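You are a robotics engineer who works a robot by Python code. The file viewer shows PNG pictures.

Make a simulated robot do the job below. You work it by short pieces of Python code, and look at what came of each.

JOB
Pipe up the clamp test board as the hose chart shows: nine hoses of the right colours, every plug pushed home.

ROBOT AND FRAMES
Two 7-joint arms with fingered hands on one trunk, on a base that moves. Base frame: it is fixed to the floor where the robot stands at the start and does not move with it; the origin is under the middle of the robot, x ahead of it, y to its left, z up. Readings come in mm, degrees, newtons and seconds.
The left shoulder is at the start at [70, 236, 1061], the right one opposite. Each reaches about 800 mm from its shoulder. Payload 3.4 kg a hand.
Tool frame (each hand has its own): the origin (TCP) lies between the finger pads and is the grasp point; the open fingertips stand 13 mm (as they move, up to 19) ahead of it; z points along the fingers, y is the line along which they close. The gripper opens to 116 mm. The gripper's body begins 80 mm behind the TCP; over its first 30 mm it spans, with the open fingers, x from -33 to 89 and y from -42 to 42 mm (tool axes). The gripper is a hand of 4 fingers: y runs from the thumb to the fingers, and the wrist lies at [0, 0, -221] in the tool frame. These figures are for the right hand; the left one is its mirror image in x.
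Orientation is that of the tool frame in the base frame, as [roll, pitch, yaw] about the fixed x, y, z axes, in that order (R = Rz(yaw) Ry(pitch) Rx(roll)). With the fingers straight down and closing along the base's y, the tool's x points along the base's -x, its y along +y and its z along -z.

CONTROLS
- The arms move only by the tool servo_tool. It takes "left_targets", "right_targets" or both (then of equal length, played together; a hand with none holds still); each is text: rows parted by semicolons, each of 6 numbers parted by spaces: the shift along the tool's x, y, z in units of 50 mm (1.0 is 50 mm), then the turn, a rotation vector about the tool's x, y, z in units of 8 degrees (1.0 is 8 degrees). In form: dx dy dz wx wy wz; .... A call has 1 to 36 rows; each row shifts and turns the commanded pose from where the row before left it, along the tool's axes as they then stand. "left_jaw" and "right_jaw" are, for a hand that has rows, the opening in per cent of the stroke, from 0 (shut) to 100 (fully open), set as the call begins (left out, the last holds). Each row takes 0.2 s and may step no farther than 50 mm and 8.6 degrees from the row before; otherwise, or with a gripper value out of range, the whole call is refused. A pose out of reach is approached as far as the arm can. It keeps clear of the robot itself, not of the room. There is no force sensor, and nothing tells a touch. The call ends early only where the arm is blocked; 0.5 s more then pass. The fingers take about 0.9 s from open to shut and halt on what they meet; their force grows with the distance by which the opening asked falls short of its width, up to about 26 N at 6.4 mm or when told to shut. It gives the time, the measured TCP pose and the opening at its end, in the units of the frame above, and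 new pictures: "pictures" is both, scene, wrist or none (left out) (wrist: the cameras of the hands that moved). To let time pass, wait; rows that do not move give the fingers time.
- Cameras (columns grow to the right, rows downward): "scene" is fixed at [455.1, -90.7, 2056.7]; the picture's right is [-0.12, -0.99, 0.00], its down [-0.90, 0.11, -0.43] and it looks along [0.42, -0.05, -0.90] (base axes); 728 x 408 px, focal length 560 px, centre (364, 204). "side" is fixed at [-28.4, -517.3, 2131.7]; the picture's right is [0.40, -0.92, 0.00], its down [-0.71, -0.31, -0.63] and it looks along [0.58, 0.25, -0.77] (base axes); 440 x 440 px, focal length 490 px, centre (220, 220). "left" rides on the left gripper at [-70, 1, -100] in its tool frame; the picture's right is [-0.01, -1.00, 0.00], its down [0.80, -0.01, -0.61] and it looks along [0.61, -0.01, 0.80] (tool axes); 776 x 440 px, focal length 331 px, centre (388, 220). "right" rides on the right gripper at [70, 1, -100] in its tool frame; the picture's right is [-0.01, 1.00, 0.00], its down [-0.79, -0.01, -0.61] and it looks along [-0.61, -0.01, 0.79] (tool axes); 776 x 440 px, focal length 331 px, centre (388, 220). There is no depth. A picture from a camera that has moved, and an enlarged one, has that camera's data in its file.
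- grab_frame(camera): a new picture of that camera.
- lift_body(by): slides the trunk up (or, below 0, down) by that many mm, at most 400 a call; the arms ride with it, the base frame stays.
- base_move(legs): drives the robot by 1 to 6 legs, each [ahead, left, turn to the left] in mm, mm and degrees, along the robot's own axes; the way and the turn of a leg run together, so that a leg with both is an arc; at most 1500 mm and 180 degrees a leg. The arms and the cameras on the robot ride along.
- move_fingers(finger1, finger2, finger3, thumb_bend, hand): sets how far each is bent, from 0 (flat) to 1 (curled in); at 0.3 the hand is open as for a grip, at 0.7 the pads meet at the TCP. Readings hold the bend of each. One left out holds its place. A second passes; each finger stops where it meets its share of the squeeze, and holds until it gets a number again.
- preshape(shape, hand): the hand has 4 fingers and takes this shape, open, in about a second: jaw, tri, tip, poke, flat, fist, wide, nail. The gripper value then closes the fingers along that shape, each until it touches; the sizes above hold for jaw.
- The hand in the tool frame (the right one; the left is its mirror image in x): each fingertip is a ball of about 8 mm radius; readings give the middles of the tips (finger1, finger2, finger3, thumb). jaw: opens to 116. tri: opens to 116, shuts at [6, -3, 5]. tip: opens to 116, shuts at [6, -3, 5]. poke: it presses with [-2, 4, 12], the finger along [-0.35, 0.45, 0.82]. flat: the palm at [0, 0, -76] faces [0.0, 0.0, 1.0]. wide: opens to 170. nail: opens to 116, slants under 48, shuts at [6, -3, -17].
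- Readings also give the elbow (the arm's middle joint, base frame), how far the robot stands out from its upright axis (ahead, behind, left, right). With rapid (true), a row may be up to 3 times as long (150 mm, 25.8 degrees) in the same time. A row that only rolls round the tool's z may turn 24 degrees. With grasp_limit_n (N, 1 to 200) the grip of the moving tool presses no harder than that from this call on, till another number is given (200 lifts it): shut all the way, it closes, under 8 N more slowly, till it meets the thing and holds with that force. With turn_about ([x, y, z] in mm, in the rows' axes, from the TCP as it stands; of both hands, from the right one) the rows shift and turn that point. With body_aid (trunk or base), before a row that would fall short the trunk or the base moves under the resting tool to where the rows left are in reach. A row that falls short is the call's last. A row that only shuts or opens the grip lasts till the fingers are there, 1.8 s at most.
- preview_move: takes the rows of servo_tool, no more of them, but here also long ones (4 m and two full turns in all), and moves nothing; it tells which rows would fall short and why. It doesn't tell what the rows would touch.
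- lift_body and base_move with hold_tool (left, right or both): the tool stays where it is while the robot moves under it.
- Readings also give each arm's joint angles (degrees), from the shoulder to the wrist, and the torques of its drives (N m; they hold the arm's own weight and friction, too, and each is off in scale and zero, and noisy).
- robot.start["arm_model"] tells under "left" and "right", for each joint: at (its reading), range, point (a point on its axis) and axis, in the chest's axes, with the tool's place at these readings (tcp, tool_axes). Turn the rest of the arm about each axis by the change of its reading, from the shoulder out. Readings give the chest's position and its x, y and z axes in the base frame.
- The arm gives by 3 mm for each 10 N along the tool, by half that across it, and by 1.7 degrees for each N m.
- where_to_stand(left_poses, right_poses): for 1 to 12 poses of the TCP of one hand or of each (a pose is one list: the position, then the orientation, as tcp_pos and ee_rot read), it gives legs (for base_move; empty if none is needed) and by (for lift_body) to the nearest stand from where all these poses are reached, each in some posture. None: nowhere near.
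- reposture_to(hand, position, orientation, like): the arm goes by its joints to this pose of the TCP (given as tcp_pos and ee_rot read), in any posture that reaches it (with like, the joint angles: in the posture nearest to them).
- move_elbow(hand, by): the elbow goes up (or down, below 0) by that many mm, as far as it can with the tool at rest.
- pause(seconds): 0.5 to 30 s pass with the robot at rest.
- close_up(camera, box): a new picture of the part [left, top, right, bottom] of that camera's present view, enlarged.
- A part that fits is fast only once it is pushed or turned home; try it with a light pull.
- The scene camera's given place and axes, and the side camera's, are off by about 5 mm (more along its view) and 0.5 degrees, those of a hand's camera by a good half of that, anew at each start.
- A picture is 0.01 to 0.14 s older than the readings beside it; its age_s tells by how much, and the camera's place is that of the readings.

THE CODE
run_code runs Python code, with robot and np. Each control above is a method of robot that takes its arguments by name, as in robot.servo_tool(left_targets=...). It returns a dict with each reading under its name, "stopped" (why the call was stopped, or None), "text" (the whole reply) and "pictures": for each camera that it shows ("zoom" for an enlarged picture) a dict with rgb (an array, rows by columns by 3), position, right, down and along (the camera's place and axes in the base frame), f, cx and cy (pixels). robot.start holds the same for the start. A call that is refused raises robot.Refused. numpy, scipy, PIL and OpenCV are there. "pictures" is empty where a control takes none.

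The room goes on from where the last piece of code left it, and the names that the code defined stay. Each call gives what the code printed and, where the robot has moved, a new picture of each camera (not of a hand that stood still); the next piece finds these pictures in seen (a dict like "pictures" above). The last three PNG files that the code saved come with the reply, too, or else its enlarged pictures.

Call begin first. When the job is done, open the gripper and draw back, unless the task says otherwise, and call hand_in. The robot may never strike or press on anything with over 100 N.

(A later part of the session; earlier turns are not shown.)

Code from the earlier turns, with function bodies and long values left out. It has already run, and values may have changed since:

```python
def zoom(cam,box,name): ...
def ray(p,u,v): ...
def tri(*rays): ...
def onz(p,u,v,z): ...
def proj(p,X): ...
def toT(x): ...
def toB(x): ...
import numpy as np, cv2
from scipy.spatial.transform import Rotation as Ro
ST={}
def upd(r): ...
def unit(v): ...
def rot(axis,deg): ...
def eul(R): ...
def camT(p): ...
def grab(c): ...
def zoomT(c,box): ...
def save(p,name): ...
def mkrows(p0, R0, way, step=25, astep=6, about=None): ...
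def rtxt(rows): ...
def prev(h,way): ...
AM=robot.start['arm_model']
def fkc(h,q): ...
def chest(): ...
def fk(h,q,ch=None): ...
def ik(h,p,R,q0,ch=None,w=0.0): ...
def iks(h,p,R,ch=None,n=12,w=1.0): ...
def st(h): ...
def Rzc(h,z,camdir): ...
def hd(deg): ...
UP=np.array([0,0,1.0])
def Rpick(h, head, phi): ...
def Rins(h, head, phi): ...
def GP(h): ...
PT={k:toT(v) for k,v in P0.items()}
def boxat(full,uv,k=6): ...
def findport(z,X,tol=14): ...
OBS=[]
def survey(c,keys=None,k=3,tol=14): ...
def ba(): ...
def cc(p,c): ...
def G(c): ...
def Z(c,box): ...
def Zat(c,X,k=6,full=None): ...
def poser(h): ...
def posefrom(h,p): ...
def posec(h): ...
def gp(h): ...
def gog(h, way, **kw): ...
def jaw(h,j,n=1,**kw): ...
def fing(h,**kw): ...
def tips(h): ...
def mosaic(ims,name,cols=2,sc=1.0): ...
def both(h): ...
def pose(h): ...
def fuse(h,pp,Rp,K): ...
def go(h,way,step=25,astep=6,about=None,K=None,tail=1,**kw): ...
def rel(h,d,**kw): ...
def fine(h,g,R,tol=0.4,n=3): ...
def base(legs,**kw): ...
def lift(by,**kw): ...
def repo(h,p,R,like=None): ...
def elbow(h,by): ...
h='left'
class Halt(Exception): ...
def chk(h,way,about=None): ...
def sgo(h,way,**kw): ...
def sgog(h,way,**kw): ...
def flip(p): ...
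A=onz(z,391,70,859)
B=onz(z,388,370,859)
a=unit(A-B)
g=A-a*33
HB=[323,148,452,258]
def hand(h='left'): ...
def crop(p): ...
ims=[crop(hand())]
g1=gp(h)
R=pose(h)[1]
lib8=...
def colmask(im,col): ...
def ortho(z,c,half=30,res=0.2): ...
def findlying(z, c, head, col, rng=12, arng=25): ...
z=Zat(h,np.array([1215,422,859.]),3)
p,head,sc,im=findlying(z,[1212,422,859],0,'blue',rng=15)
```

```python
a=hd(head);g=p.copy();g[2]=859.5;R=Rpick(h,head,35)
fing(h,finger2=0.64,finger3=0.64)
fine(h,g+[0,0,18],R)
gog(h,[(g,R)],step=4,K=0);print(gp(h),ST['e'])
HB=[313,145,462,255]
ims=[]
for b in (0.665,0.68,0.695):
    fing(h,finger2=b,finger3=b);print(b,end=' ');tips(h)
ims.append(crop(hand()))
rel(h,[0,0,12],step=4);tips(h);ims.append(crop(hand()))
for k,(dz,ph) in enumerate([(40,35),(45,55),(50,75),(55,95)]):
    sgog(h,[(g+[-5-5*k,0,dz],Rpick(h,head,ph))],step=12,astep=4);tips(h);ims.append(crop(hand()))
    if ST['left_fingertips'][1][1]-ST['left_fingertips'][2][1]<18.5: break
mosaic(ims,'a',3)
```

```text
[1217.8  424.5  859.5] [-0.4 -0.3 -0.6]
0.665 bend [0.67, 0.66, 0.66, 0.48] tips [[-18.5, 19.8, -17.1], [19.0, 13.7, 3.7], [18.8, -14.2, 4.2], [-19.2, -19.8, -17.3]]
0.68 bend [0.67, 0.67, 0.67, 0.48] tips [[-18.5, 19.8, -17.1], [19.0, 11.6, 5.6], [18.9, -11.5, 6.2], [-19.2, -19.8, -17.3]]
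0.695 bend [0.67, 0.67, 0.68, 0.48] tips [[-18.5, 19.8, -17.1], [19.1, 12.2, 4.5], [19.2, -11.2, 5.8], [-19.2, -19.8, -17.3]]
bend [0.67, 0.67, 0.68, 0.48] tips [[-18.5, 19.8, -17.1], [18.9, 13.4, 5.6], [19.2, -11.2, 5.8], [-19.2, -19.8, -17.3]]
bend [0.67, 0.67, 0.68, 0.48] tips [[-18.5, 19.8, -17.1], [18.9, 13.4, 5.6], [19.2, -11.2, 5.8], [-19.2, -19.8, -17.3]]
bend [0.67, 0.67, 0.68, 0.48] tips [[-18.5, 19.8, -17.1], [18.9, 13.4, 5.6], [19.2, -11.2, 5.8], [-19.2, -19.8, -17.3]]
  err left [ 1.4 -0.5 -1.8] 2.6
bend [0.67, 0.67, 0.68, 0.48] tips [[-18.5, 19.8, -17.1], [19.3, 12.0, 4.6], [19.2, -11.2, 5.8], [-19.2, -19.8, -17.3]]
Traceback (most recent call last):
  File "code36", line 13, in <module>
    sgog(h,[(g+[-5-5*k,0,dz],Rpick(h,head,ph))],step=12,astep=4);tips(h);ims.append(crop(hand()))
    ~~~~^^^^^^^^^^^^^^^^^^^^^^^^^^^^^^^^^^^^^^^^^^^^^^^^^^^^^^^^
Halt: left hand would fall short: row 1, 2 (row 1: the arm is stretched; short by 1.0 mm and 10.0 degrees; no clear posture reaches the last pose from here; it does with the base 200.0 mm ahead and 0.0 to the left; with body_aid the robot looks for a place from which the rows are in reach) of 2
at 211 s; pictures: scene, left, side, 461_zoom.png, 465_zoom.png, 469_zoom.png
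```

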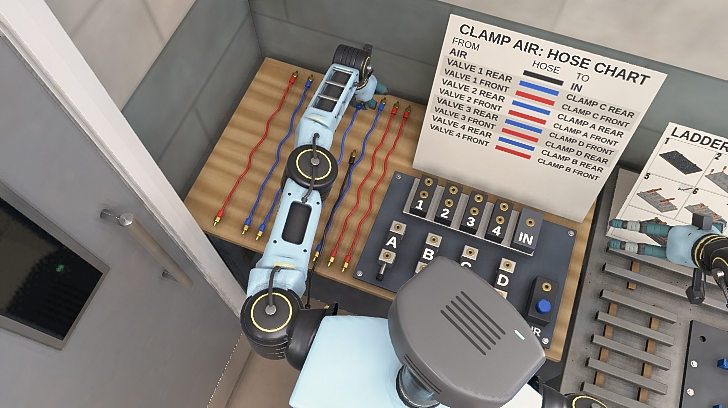

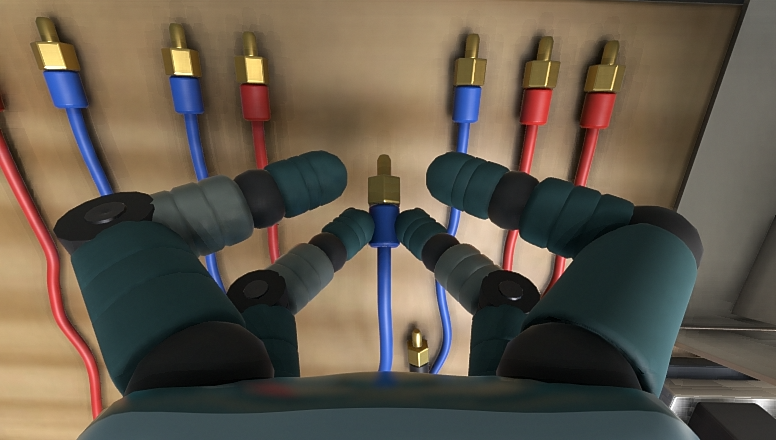

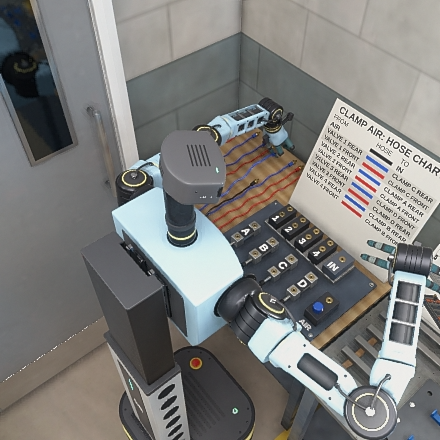

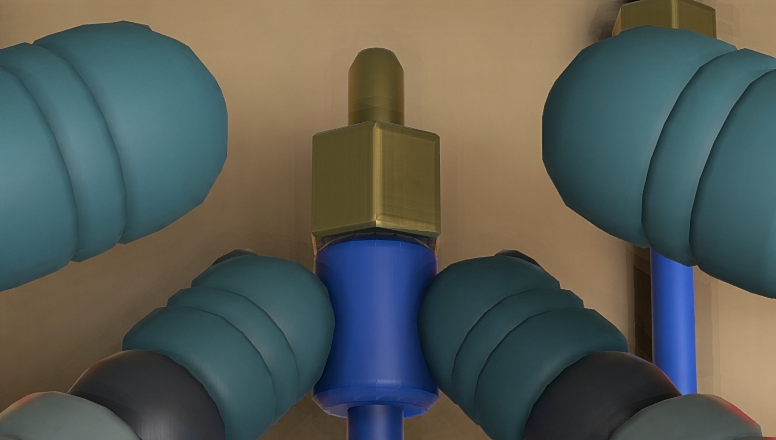

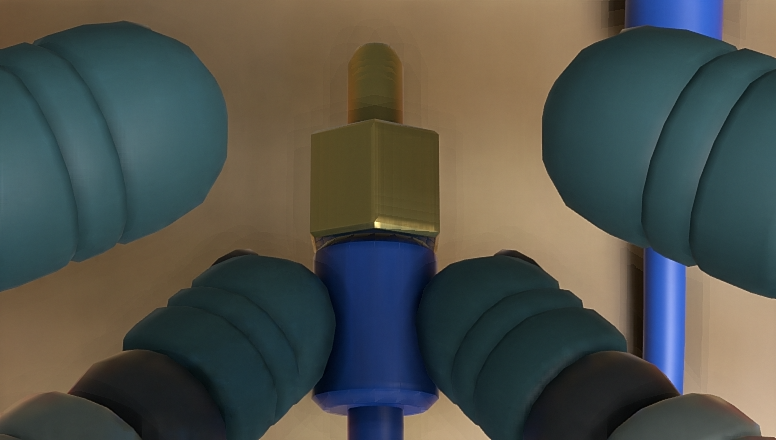

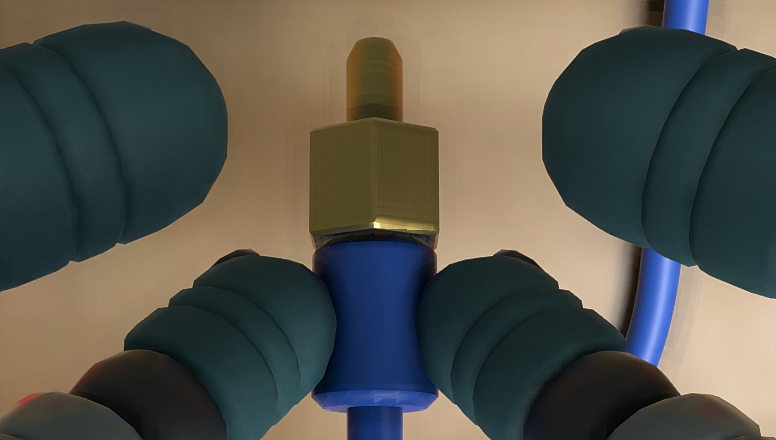

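```python
st(h)
ims=[crop(hand())]
upd(robot.pause(seconds=10));ims.append(crop(hand()))
for k in range(2):
    rel(h,[-3,3,0],step=1);rel(h,[0,-3,0],step=1)
ims.append(crop(hand()));tips(h)
fing(h,finger2=0.71,finger3=0.71);tips(h);ims.append(crop(hand()))
for k in range(2):
    rel(h,[-3,3,0],step=1);rel(h,[0,-3,0],step=1)
ims.append(crop(hand()));tips(h)
mosaic(ims,'a',3)
```

```text
left p [1220.4  424.5  918.6] z [0.28, 0.01, -0.96] x [-0.96, -0.02, -0.28] q [85, 18, -105, 18, -76, 63, -90] elb [ 852.8  387.4 1176.5] w 24.7
  err left [-3.  -0.5  2. ] 1.1
bend [0.67, 0.67, 0.68, 0.48] tips [[-18.5, 19.8, -17.1], [19.3, 12.0, 4.6], [19.2, -11.2, 5.8], [-19.2, -19.8, -17.3]]
bend [0.67, 0.65, 0.69, 0.48] tips [[-18.5, 19.8, -17.1], [18.2, 13.9, 6.8], [19.0, -10.0, 3.9], [-19.2, -19.8, -17.3]]
bend [0.67, 0.65, 0.7, 0.48] tips [[-18.5, 19.8, -17.1], [18.2, 13.9, 6.8], [19.0, -10.0, 3.9], [-19.2, -19.8, -17.3]]
at 233 s; pictures: scene, left, side, a.png
```

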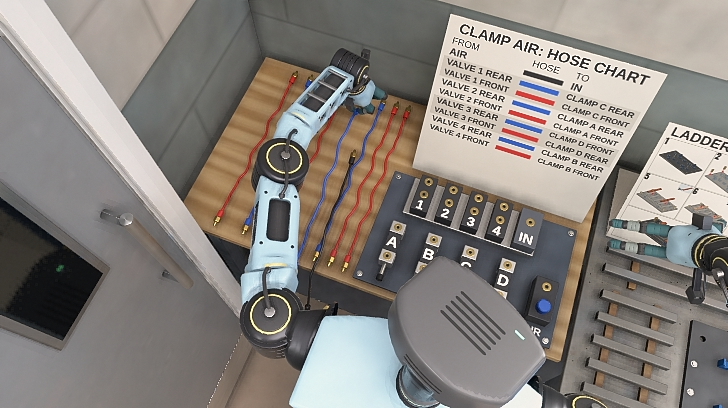

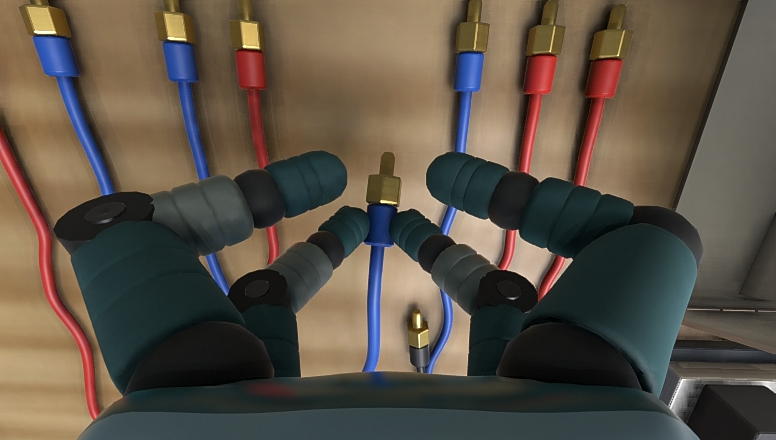

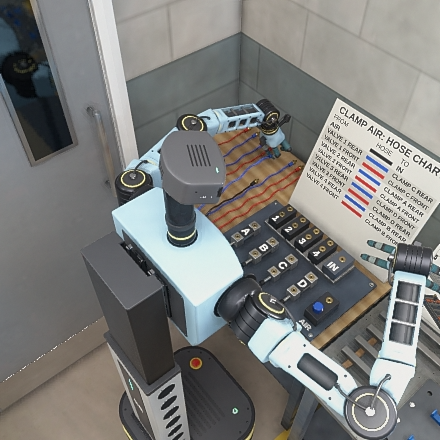

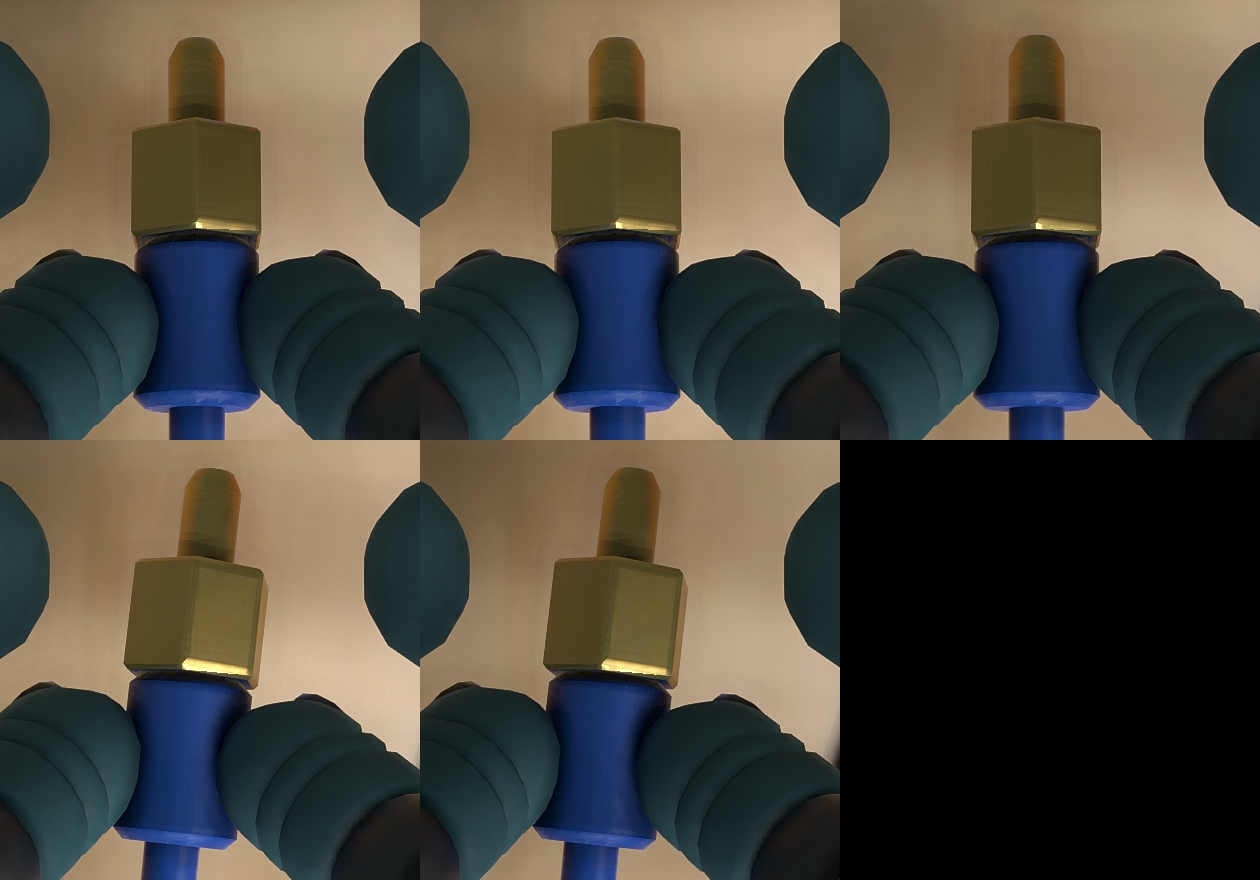

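```python
sgog(h,[([1205,424,895],Rpick(h,0,45)),([1250,424,875],Rpick(h,4,42)),([1252,424,862],Rpick(h,4,42))],step=12)
fing(h,finger2=0.635,finger3=0.635)
sgog(h,[([1235,424,900],Rpick(h,0,40)),([1150,390,1000],Rpick(h,0,45))]);st(h)
base([[-90,-40,0]]);st(h)
upd(robot.preshape(shape='nail',hand=h));jaw(h,20)
sgo(h,[([1010,380,980],Rpick(h,0,60))]);st(h)
a1=Z('left',[290,0,490,440]);a2=Z('scene',[270,150,400,320]);mosaic([a1,a2],'a')
```

```text
left p [1160.3  391.3 1016.7] z [0.71, 0.0, -0.7] x [-0.7, -0.0, -0.71] q [109, 57, -119, 98, -120, 44, -32] elb [ 746.5  545.1 1246.2] w 24.7
base [424.5  48.6] 0.1 chest z 1204.8
left p [1069.9  351.3 1016.3] z [0.71, -0.0, -0.71] x [-0.71, -0.0, -0.71] q [109, 58, -119, 98, -120, 44, -32] elb [ 659.6  505.9 1245.4] w 24.7
left p [1009.2  380.4  979.6] z [0.5, -0.0, -0.87] x [-0.87, -0.0, -0.5] q [110, 64, -120, 101, -104, 52, -47] elb [ 634.   519.3 1240.1] w 23.2
at 246 s; pictures: scene, right, left, side, a.png
```

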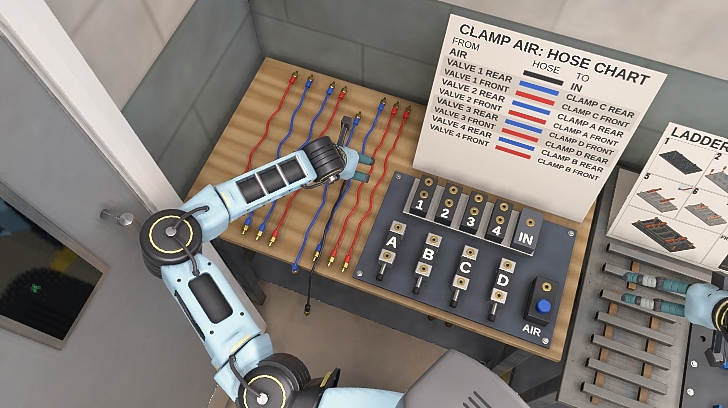

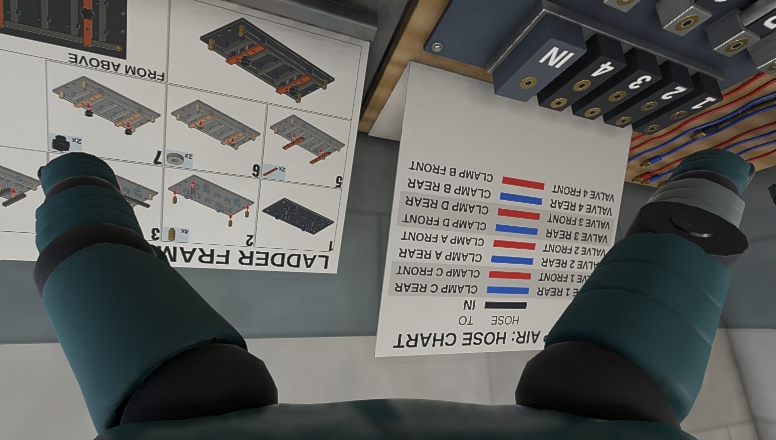

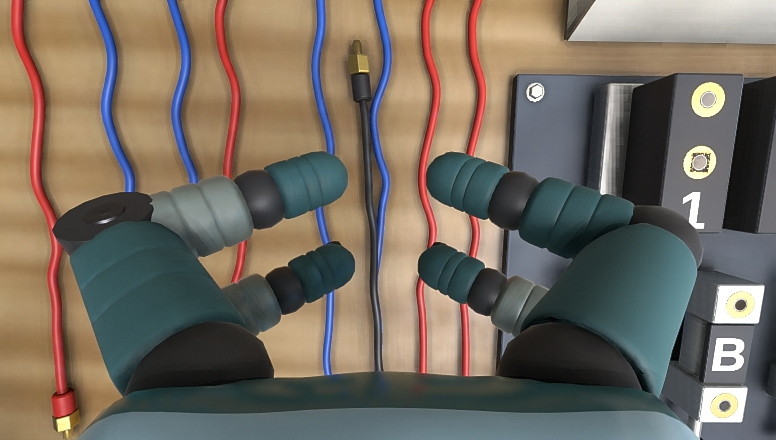

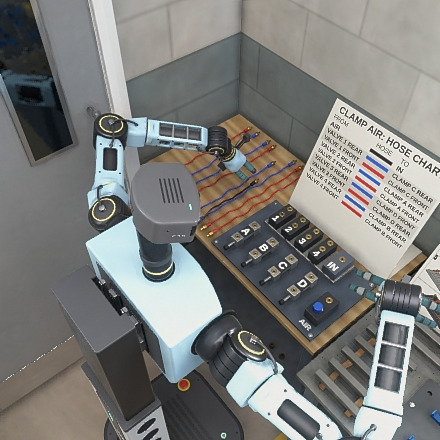

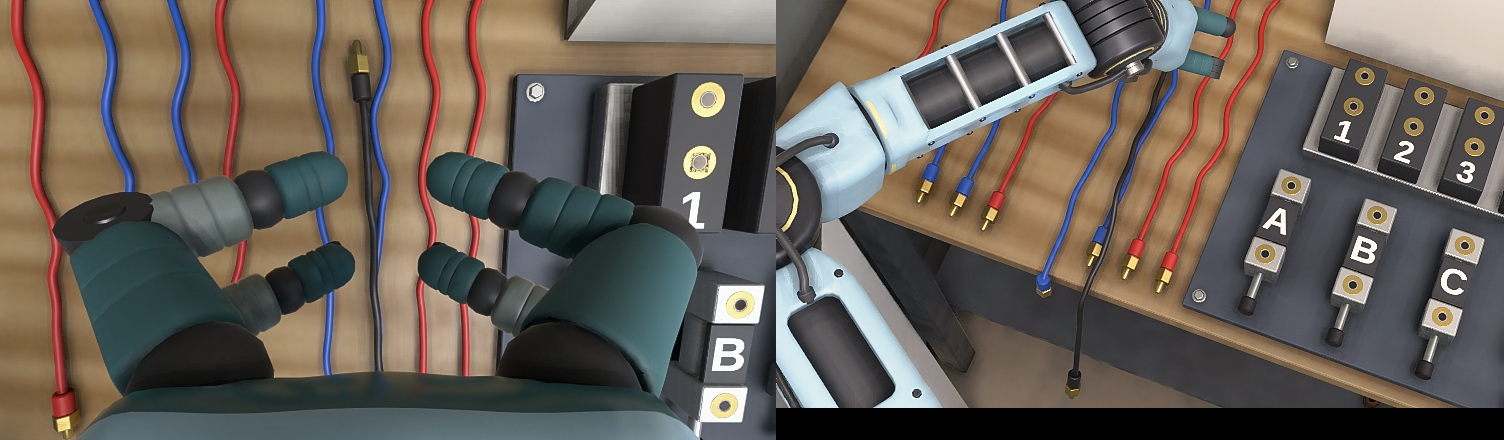

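```python
lib9=r'''
def simarm(h,way,about=None,q=None,start=None,ch=None):
    # rough forecast of the joint path (least joint motion)
    q=np.array(ST[h+'_joint angles'] if q is None else q,float);p,R=start or pose(h);ch=ch or chest();out=[];rg=np.array(AM[h]['range'])
    m=AM[h]
    for r in mkrows(p,R,way,20,5,about):
        p=p+R@r[:3]*50;R=R@Ro.from_rotvec(np.radians(r[3:]*8)).as_matrix()
        for it in range(3):
            pp,RR,pts=fk(h,q,ch);Rj=ch[1].copy();J=np.zeros((6,7))
            for i in range(7):
                a=unit(m['axis'][i]);w=Rj@a;J[:3,i]=np.cross(w,pp-pts[i])/300;J[3:,i]=w
                Rj=Rj@Ro.from_rotvec(a*np.radians(q[i]-m['at'][i])).as_matrix()
            e=np.r_[(p-pp)/300,Ro.from_matrix(R@RR.T).as_rotvec()]
            q=np.clip(q+np.degrees(J.T@np.linalg.solve(J@J.T+1e-4*np.eye(6),e)),rg[:,0],rg[:,1])
        out.append((q.copy(),fk(h,q,ch)[2]))
    return out
def doorgap(e):
    d=min(np.hypot(e[0]-646,e[1]-598) if e[2]<1270 else np.linalg.norm(e-[646,598,1270]),(655 if e[0]<690 else 635 if e[0]<760 else 745)-e[1]+15)
    return d
def chk(h,way,about=None,gap=100):
    p0,R0=pose(h);rows=mkrows(p0,R0,way,60,12,about)
    if len(rows)>36: rows=mkrows(p0,R0,way,150,25,about)
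    t=robot.preview_move(**{h+'_targets':rtxt(rows)})['text']
    if not t.startswith('every row'): raise Halt(t.split('\n')[0]+' of %d'%len(rows))
    if h=='left':
        s=simarm(h,way,about);g=[doorgap(x[1][3]) for x in s];ST['pred']=s[-1][1][3]
        if min(g)<gap and min(g)<doorgap(toT(ST['left_elbow']))-8: raise Halt('elbow near door: %s'%s[int(np.argmin(g))][1][3])
'''
open('lib9.py','w').write(lib9);exec(lib9)
base([[-150,-60,0]]);st(h)
sgo(h,[([790,365,950],Rpick(h,0,60))]);st(h);print(ST['pred'])
```

```text
base [271.   -7.4] 0.0 chest z 1204.9
left p [858.1 320.9 979.5] z [0.5, -0.0, -0.87] x [-0.87, -0.0, -0.5] q [110, 63, -120, 101, -104, 52, -47] elb [ 481.9  462.8 1238.6] w 23.2
left p [788.9 364.1 949.5] z [0.5, -0.0, -0.87] x [-0.87, -0.0, -0.5] q [109, 81, -122, 114, -112, 52, -49] elb [ 408.6  493.7 1211.9] w 23.2
[ 412.8  494.1 1214.1]
at 250 s; pictures: scene, right, left, side
```

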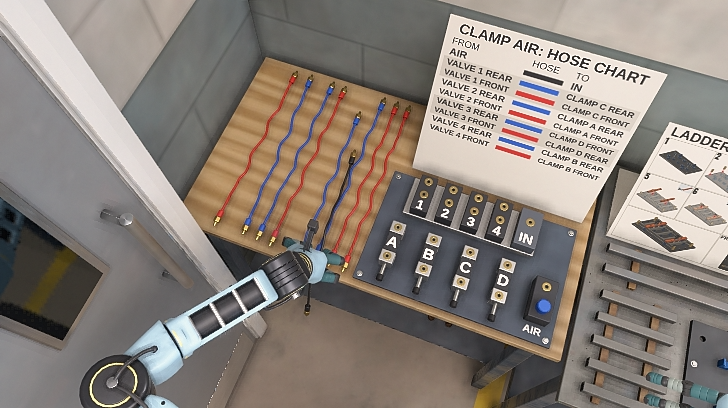

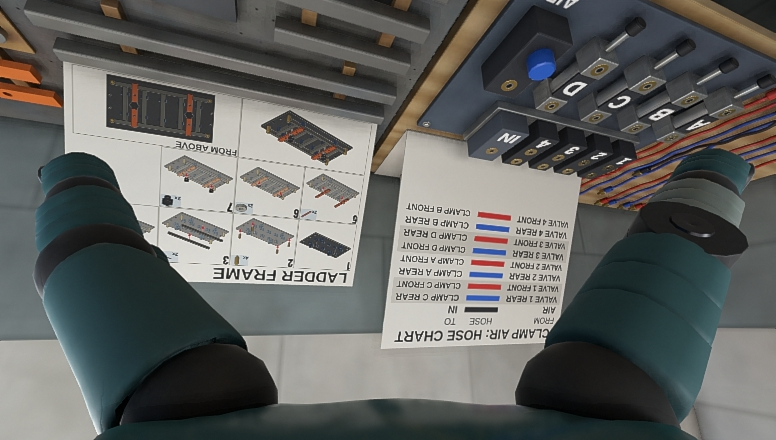

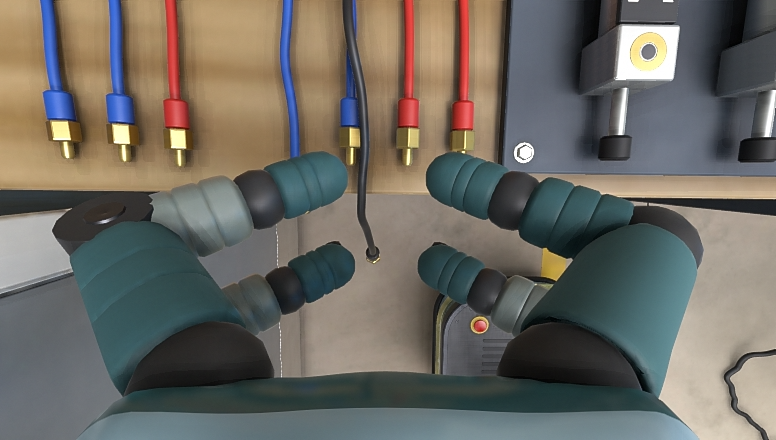

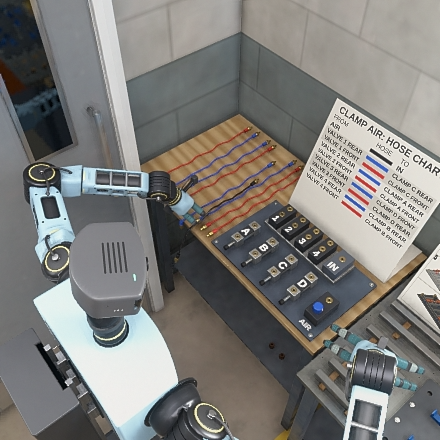

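```python
zl=Z('left',[310,160,440,280]);zs_=Z('scene',[270,255,391,323]);zd=Z('side',[160,205,233,278])
mosaic([zl,zs_,zd],'a',3)
```

```text
at 250 s; pictures: a.png
```

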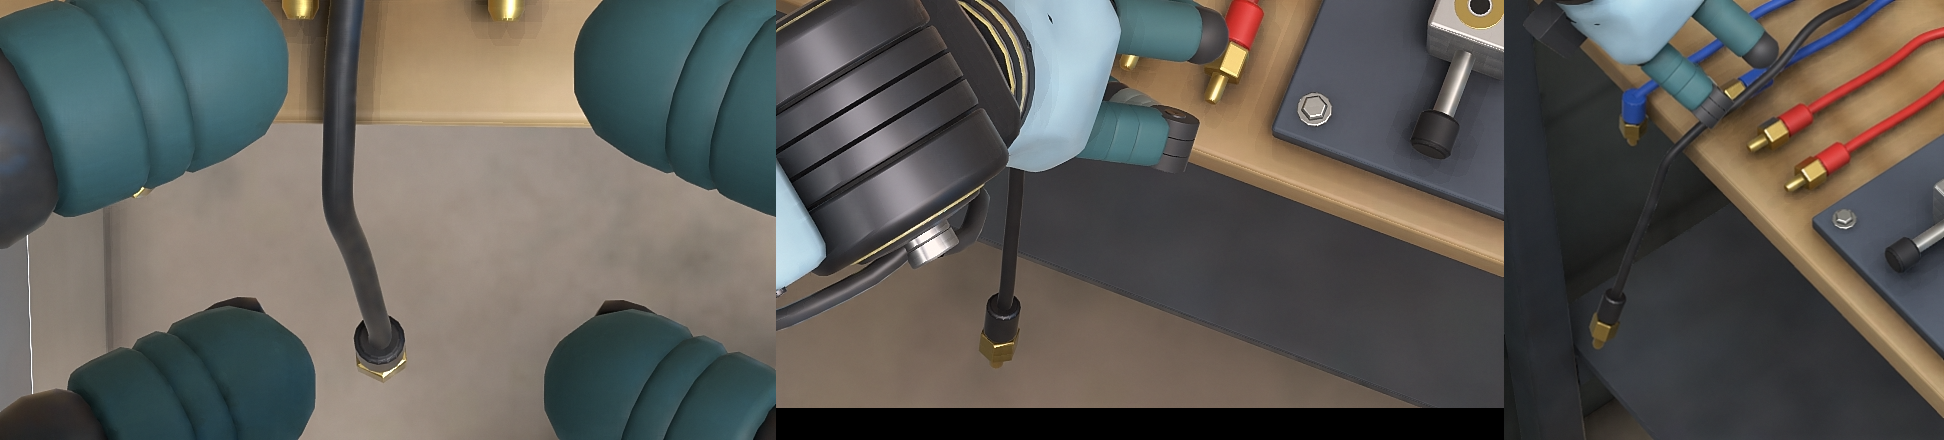

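```python
print('sleeve top',tri(ray(zl,379,338),ray(zs_,1003-776,304),ray(zd,1616-1504,295)))
print('tip',tri(ray(zs_,997-776,364),ray(zd,1598-1504,347)))
def curve3(za,pa,zb,pb):
    pb=np.array(pb,float);t=np.linspace(0,len(pb)-1,300);Q=np.c_[np.interp(t,range(len(pb)),pb[:,0]),np.interp(t,range(len(pb)),pb[:,1])]
    out=[]
    for q in pa:
        c=[tri(ray(za,*q),ray(zb,*w)) for w in Q];x,e=min(c,key=lambda k:k[1][0]);out.append(x);print(x,round(e[0],2))
    return out
pb=[(1790-1504,45),(1760-1504,80),(1735-1504,103),(1695-1504,133),(1673-1504,153),(1660-1504,185),(1640-1504,240),(1617-1504,293)]
C=curve3(zl,[(347,0),(342,70),(339,125),(338,170),(340,215),(352,250),(365,285),(378,330)],zd,pb)
```

```text
sleeve top (array([724. , 376.4, 764.1]), [0.38193588198043404, 0.6134449337539758, 0.468532060122087])
tip (array([709.2, 377.2, 724.4]), [0.27695665389122914, 0.27695665389110385])
[805.8 378.2 862.1] 0.08
[793.9 379.3 858.6] 0.04
[783.9 380.2 854.6] 0.04
[775.4 380.6 850.9] 0.01
[764.2 381.9 828.5] 0.02
[754.  380.6 809.3] 0.01
[742.7 378.7 790.9] 0.01
[726.4 376.5 766.8] 0.03
at 250 s; pictures: none, as the robot has not moved
```

```python
HP=np.array([0,0,-13.])
Rg=Rpick(h,4,32);c=np.array([751,380,804.5]);pg=c-Rg@HP
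jaw(h,18)
sgo(h,[(pg-Rg[:,2]*50+[0,0,40],Rg),(pg-Rg[:,2]*35,Rg)]);st(h)
sgo(h,[(pg-Rg[:,2]*22,Rg)])
z=Z(h,[290,130,490,320]);im=z['rgb'].copy()
for x in C: cv2.circle(im,tuple(int(v) for v in proj(z,x)),3,(0,255,0),-1)
save(im,'a');p,R=pose(h)
for x in C: print(R.T@(x-pg))
```

```text
left p [732.4 380.  816.7] z [0.85, 0.06, -0.53] x [-0.53, -0.04, -0.85] q [-31, 26, 12, 114, -159, 28, -81] elb [240.4 356.7 984.1] w 20.8
[-77.8  -5.7   2.8]
[-68.6  -3.8  -5.4]
[-59.9  -2.2 -11.7]
[-52.3  -1.1 -16.9]
[-27.4   1.  -14.4]
[ -5.7   0.4 -13. ]
[ 16.   -0.7 -12.9]
[ 45.1  -1.7 -14.1]
at 256 s; pictures: scene, left, side, a.png
```

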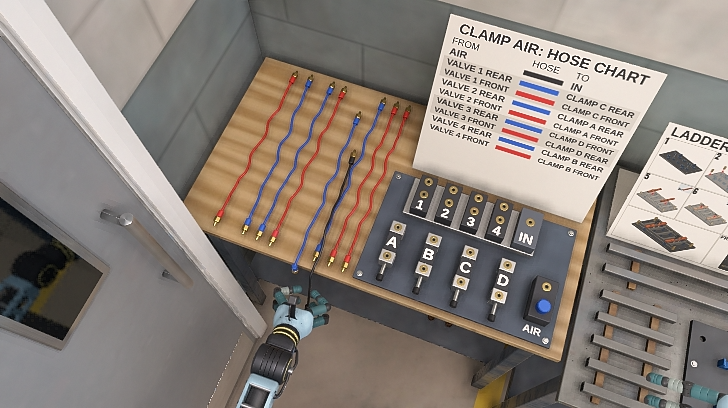

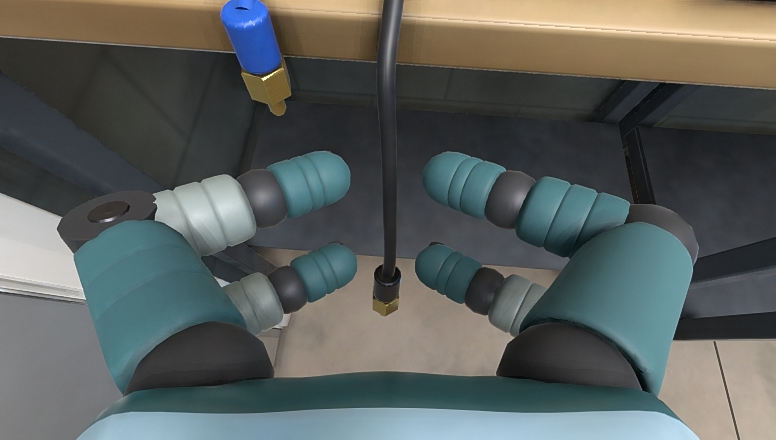

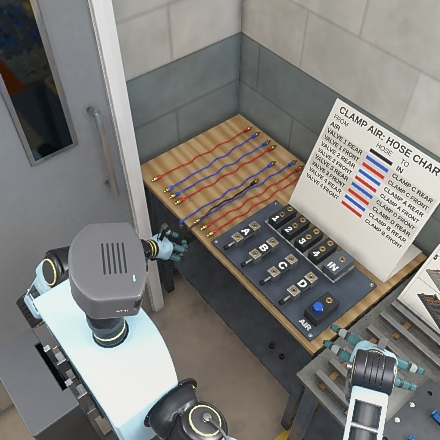

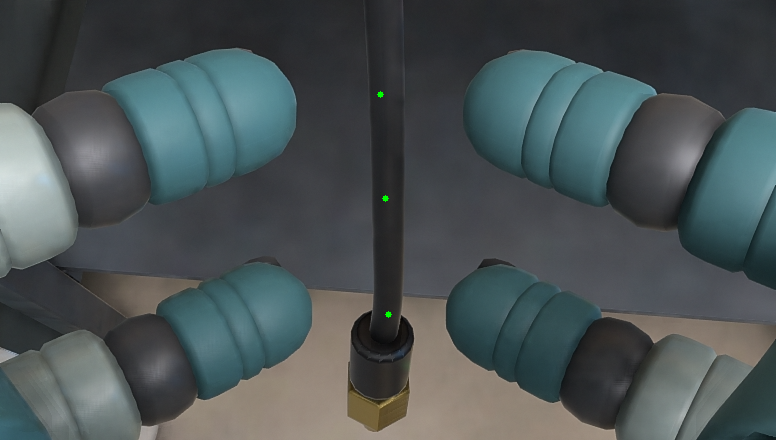

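```python
sgo(h,[(pg+Rg[:,2]*1,Rg)],step=8)
jaw(h,0,grasp_limit_n=8);tips(h);print(ST['left_width'])
i1=Z(h,[290,130,490,320])
sgo(h,[(pg+[0,0,40],Rg)],step=10);tips(h)
i2=Z(h,[290,130,490,320]);i3=Zat('side',pg+[0,0,30],6);i4=Zat('scene',pg+[0,0,30],6)
mosaic([i1,i2,i3,i4],'a')
```

```text
bend [0.73, 0.74, 0.74, 0.52] tips [[-18.9, 10.3, -17.7], [19.2, 11.2, -15.7], [19.0, -10.2, -15.8], [-19.5, -9.3, -15.6]]
0.3
bend [0.73, 0.74, 0.74, 0.52] tips [[-18.9, 10.3, -17.7], [19.2, 11.2, -15.7], [19.0, -10.2, -15.8], [-19.5, -9.3, -15.6]]
at 261 s; pictures: scene, left, side, a.png
```

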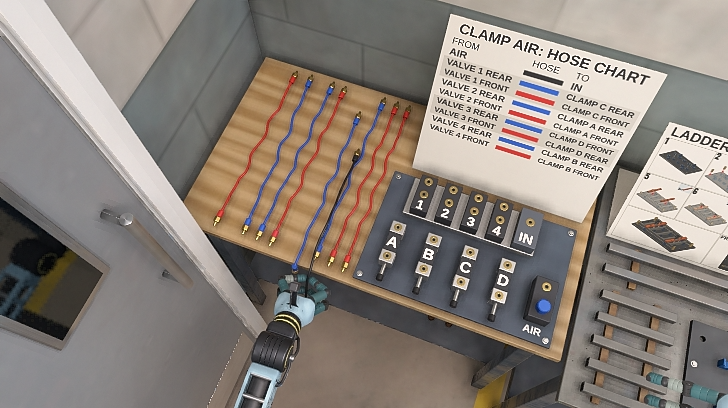

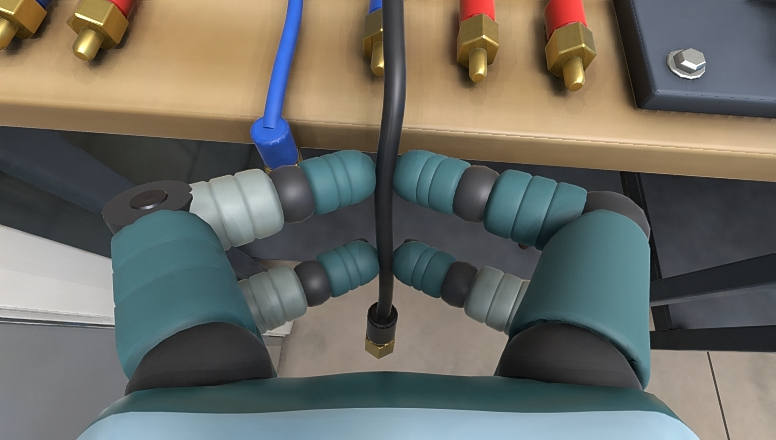

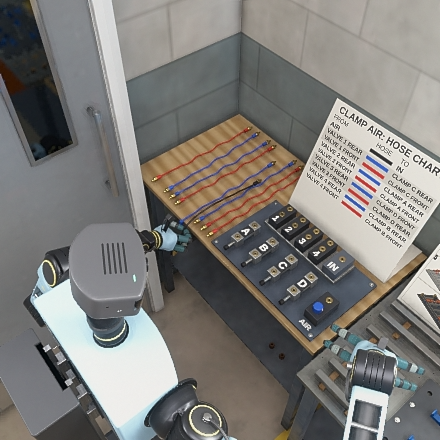

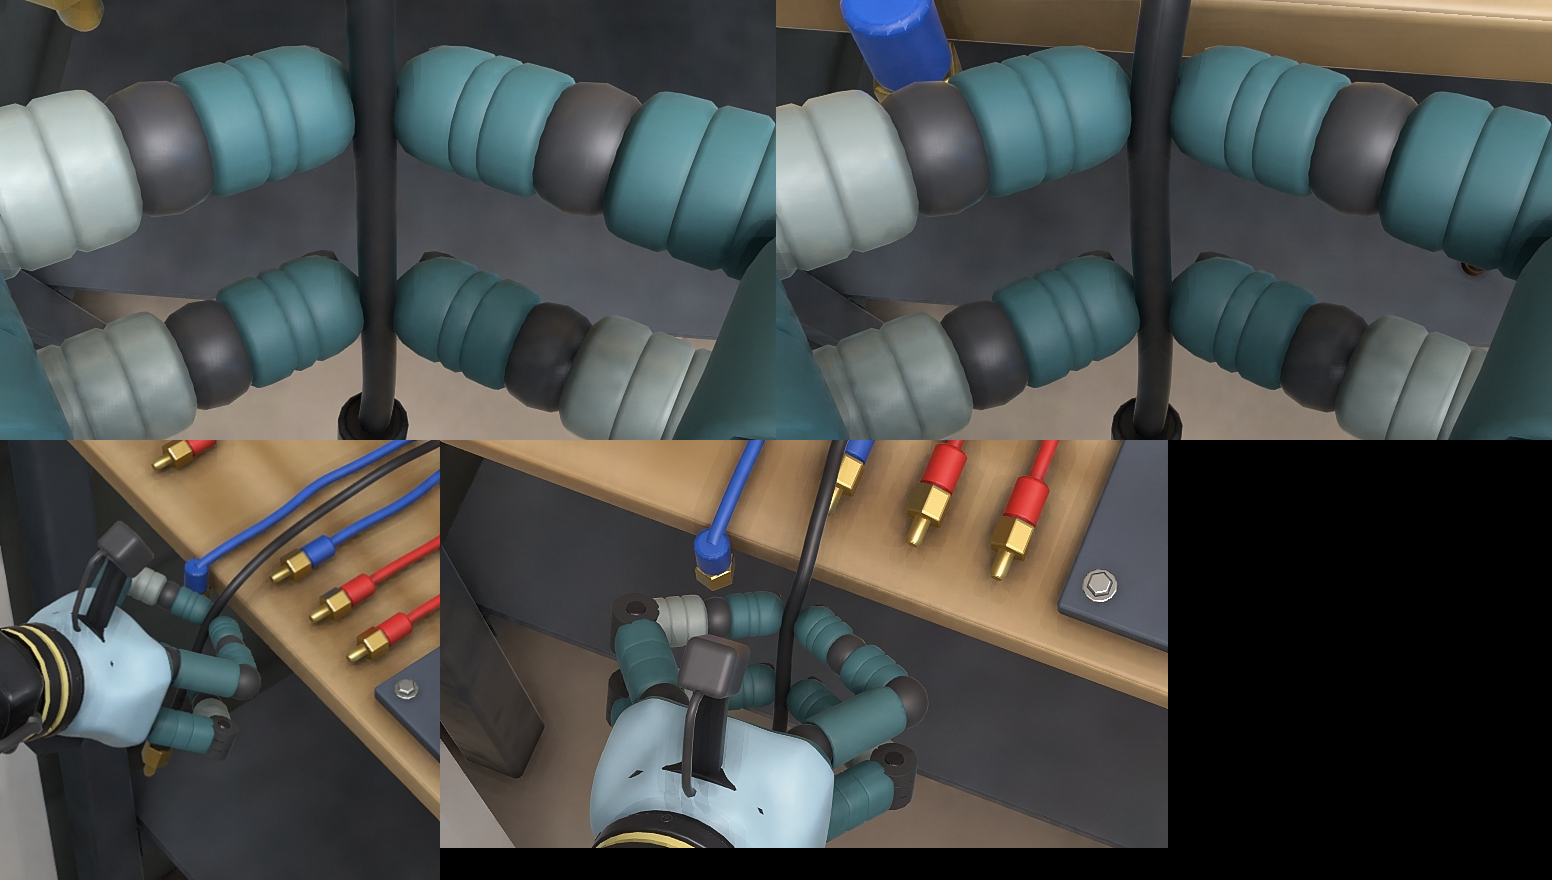

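```python
sgo(h,[([765,382,900],Rpick(h,4,40)),([800,385,1010],Rpick(h,4,50))],step=20);tips(h);st(h)
lift(100)
base([[110,0,0]]);st(h);tips(h)
sgo(h,[([960,385,1250],Rpick(h,0,55)),([960,380,1300],Rpick(h,0,55))],step=20);st(h);tips(h)
```

```text
bend [0.73, 0.74, 0.74, 0.52] tips [[-18.9, 10.3, -17.7], [19.2, 11.2, -15.7], [19.0, -10.2, -15.8], [-19.5, -9.3, -15.6]]
left p [ 800.6  384.4 1011. ] z [0.64, 0.05, -0.77] x [-0.77, -0.05, -0.64] q [11, 40, 10, 118, -142, 89, -76] elb [ 407.6  409.4 1011.1] w 0.3
base [383.5  -8.5] 0.2 chest z 1304.7
left p [ 909.3  385.3 1110.1] z [0.64, 0.05, -0.77] x [-0.76, -0.05, -0.64] q [11, 40, 11, 118, -143, 89, -77] elb [ 518.   409.8 1107.3] w 0.3
bend [0.73, 0.74, 0.74, 0.52] tips [[-18.9, 10.3, -17.7], [19.2, 11.2, -15.7], [19.0, -10.2, -15.8], [-19.5, -9.3, -15.6]]
left p [ 961.4  379.9 1299.5] z [0.58, -0.0, -0.82] x [-0.82, -0.0, -0.58] q [68, 52, -24, 92, -122, 104, -74] elb [ 623.3  434.9 1266.6] w 0.3
bend [0.73, 0.74, 0.74, 0.52] tips [[-18.9, 10.3, -17.7], [19.2, 11.2, -15.7], [19.0, -10.2, -15.8], [-19.5, -9.3, -15.6]]
at 271 s; pictures: scene, right, left, side
```

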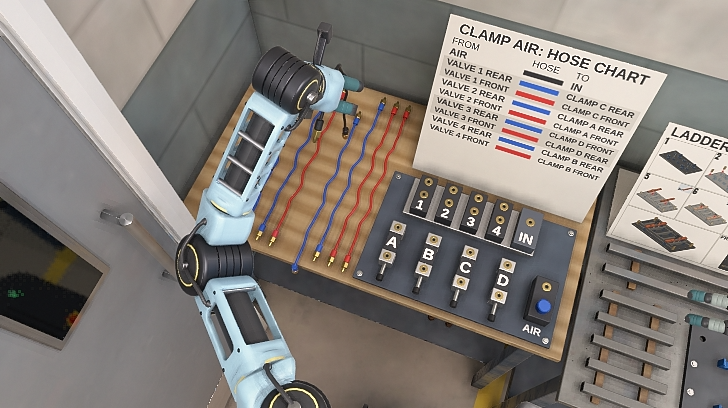

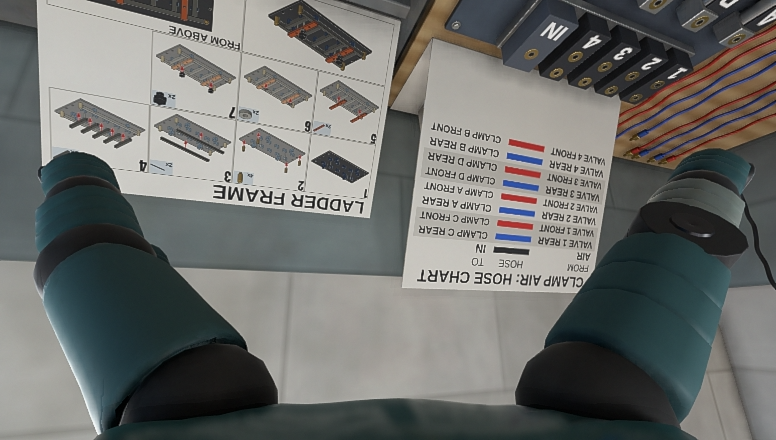

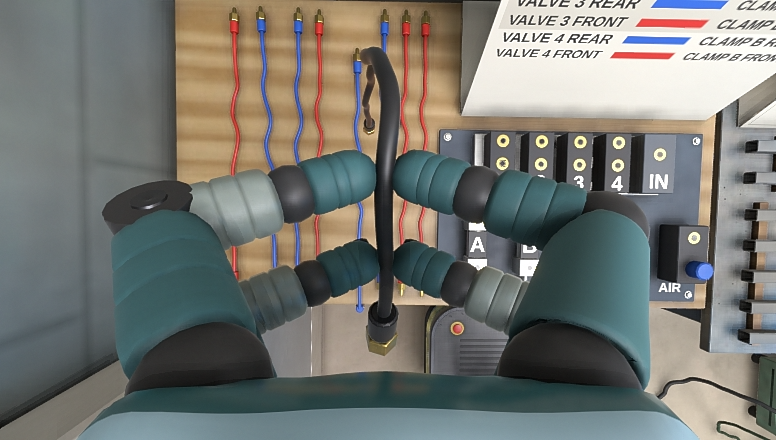

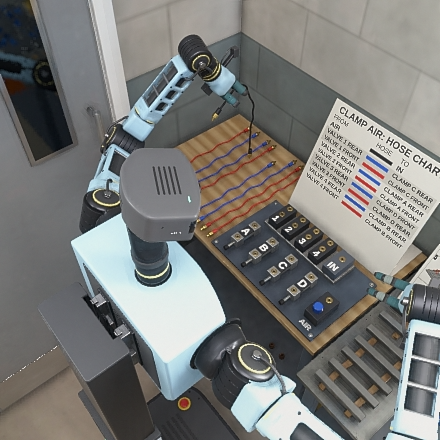

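```python
sgo(h,[([930,260,1350],Rpick(h,-30,48)),([890,160,1360],Rpick(h,-60,45))],step=15,astep=3);st(h)
upd(robot.preshape(shape='nail',hand='right'));jaw('right',24)
fing('right',finger2=0.6,finger3=0.6);upd(robot.pause(seconds=1));tips('right')
st('right')
PH=22
Rt=Rins('right',70,PH)
sgog('right',[([860,-200,1120],Rins('right',50,25)),([880,0,1050],Rt)],step=30);st('right')
```

```text
left p [ 888.7  159.3 1359.9] z [0.35, -0.61, -0.71] x [-0.36, 0.61, -0.7] q [75, 42, -26, 98, -87, 100, -98] elb [ 663.3  403.4 1274.9] w 0.4
bend [0.64, 0.61, 0.62, 0.48] tips [[18.7, 22.7, -17.1], [-19.1, 20.8, 4.2], [-18.7, -20.3, 3.1], [18.9, -20.5, -17.5]]
right p [ 856.5 -337.  1240.3] z [0.54, 0.2, -0.82] x [-0.77, -0.28, -0.57] q [65, 89, -42, 121, -86, 76, 104] elb [ 481.7 -515.3 1313.7] w 28.3
right p [ 873.2  -15.8 1047.9] z [0.13, 0.35, -0.93] x [-0.32, -0.87, -0.37] q [64, 29, -68, 100, -110, 80, 84] elb [ 683.4 -353.8 1203.9] w 28.3
at 292 s; pictures: scene, right, left, side
```

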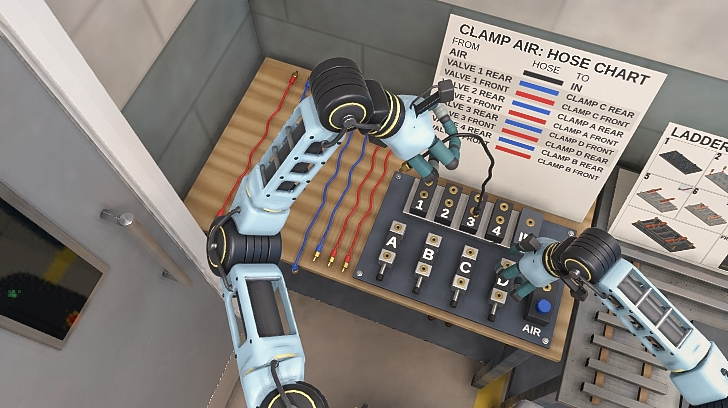

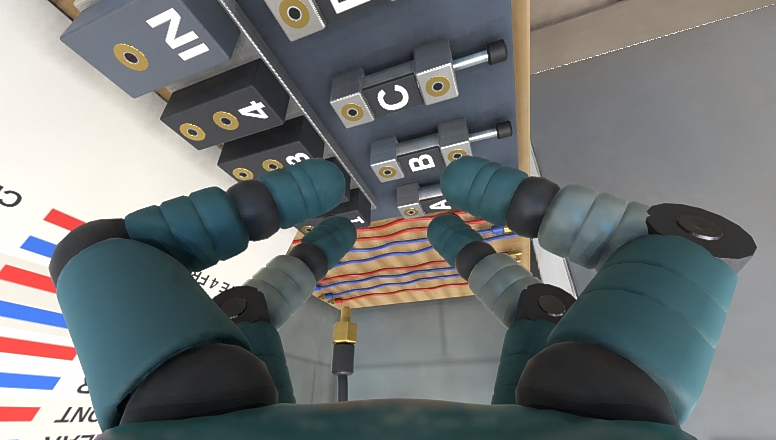

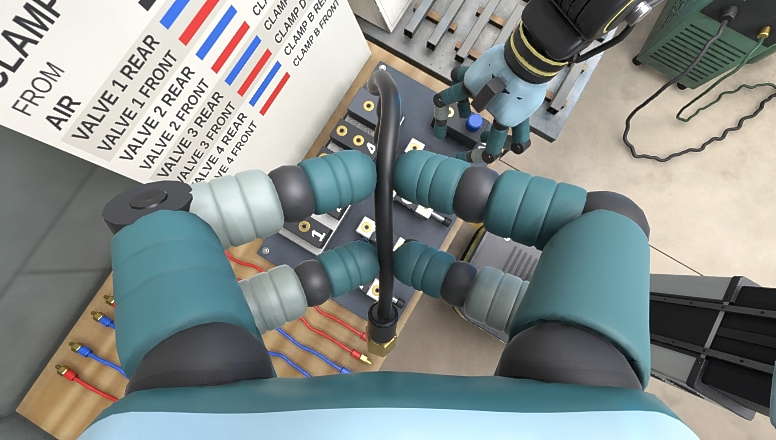

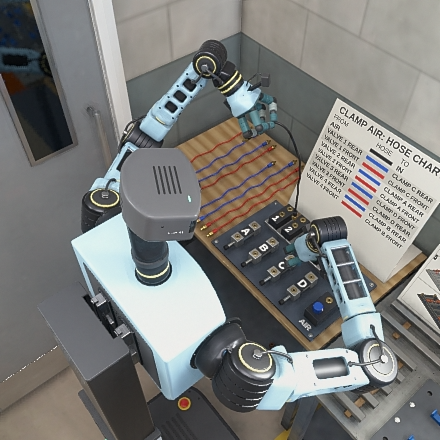

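```python
PV=[]
def plugview(c,X,k=6):
    z=Zat(c,np.array(X,float),k);PV.append(z);return z
Rv=G('right');Sv=G('scene')
X,e=tri(ray(Rv,344,338),ray(Sv,476,208));print(X,e)
n0=len(OBS)
survey('right',tol=6);plugview('right',X)
for g_,R_ in [([850,30,1010],Rins('right',30,10)),([960,-30,1000],Rins('right',100,5)),([900,-80,1010],Rins('right',0,0)),([880,40,1070],Rins('right',35,25)),([935,20,1070],Rins('right',100,25))]:
    sgog('right',[(g_,R_)],step=30,astep=8);upd(robot.pause(seconds=0.5));survey('right',tol=6)
    if g_[2]>1050: plugview('right',X)
plugview('scene',X);plugview('side',X)
survey('scene',k=5,tol=12)
ba()
for k in ('1R','4F','AF','AIR'):print(k,PT[k])
mosaic([flip(z) for z in PV[:3]]+PV[3:],'a',3,0.8)
```

```text
[ 946.6   87.3 1073.8] [4.441686488734112, 4.441686488734175]
right ['3R', '4R', '4F', 'IN', 'AR', 'BR', 'CR', 'CF']
right ['1R', '2R', '2F', '3R', '3F', 'CR', 'CF', 'DR', 'DF', 'AIR']
right ['3F', '4R', 'IN', 'AR', 'AF', 'BR', 'BF', 'CR', 'DR', 'DF']
right ['3F', 'IN', 'BR', 'BF', 'CR', 'CF', 'DF', 'AIR']
right ['1R', '1F', '2R', '2F', '3F', '4R', '4F', 'IN', 'AR', 'AF', 'BR', 'BF', 'CR']
right ['1R', '2R', '2F', '3R', '3F', 'AR', 'AF', 'BR', 'BF', 'CR', 'CF']
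scene ['1F', '2R', '2F', '4R', '4F', 'AR', 'AF', 'BR', 'BF', 'CR', 'CF', 'DR', 'DF', 'AIR']
rms 0.3653056121092373 max 2.5180643615600693
[[0.22, 0.54, -0.19, -0.08, 0.01, 0.01], [0.06, 0.2, -0.03, -0.02, -0.0, -0.0], [0.32, -0.51, -0.05, 0.03, 0.01, 0.03], [-0.33, 0.06, 0.32, 0.0, 0.02, 0.01], [-0.35, 0.23, 0.17, -0.02, -0.09, -0.06], [0.4, -0.21, -0.29, 0.05, 0.04, 0.09], [-0.04, 0.42, 0.07, -0.01, -0.01, -0.0], [-0.01, -0.68, 0.24, 0.03, -0.01, -0.04], [-0.19, 0.1, -0.33, -0.02, 0.02, -0.03], [-0.0, -0.01, -0.02, 0.0, -0.0, -0.0], [-0.0, -0.0, -0.01, 0.0, 0.0, -0.0], [-0.22, 0.25, 0.72, -0.04, -0.01, -0.02], [1.11, -0.7, -0.37, 0.08, 0.06, 0.02], [0.21, 0.4, -0.59, -0.05, -0.0, -0.0], [-0.01, -0.1, 0.22, 0.03, 0.05, -0.03], [-0.14, 0.41, -0.44, -0.05, -0.02, 0.04], [-0.82, -0.62, 0.62, 0.06, -0.06, 0.0]]
left [0.34, 3.16, -3.0, -0.22, 0.08, 0.03]
right [-1.55, 1.77, 0.7, -0.2, 0.25, -0.01]
scene [-0.44, -2.23, -9.43, 0.06, -0.04, -0.1]
side [-0.74, -0.4, -2.91, 0.16, 0.13, -0.01]
1R [1061.2  199.4  910.9]
4F [1025.4   19.5  910.9]
AF [861.2 230.4 894.7]
AIR [ 912.7 -115.1  900.8]
at 306 s; pictures: scene, right, side, a.png
```

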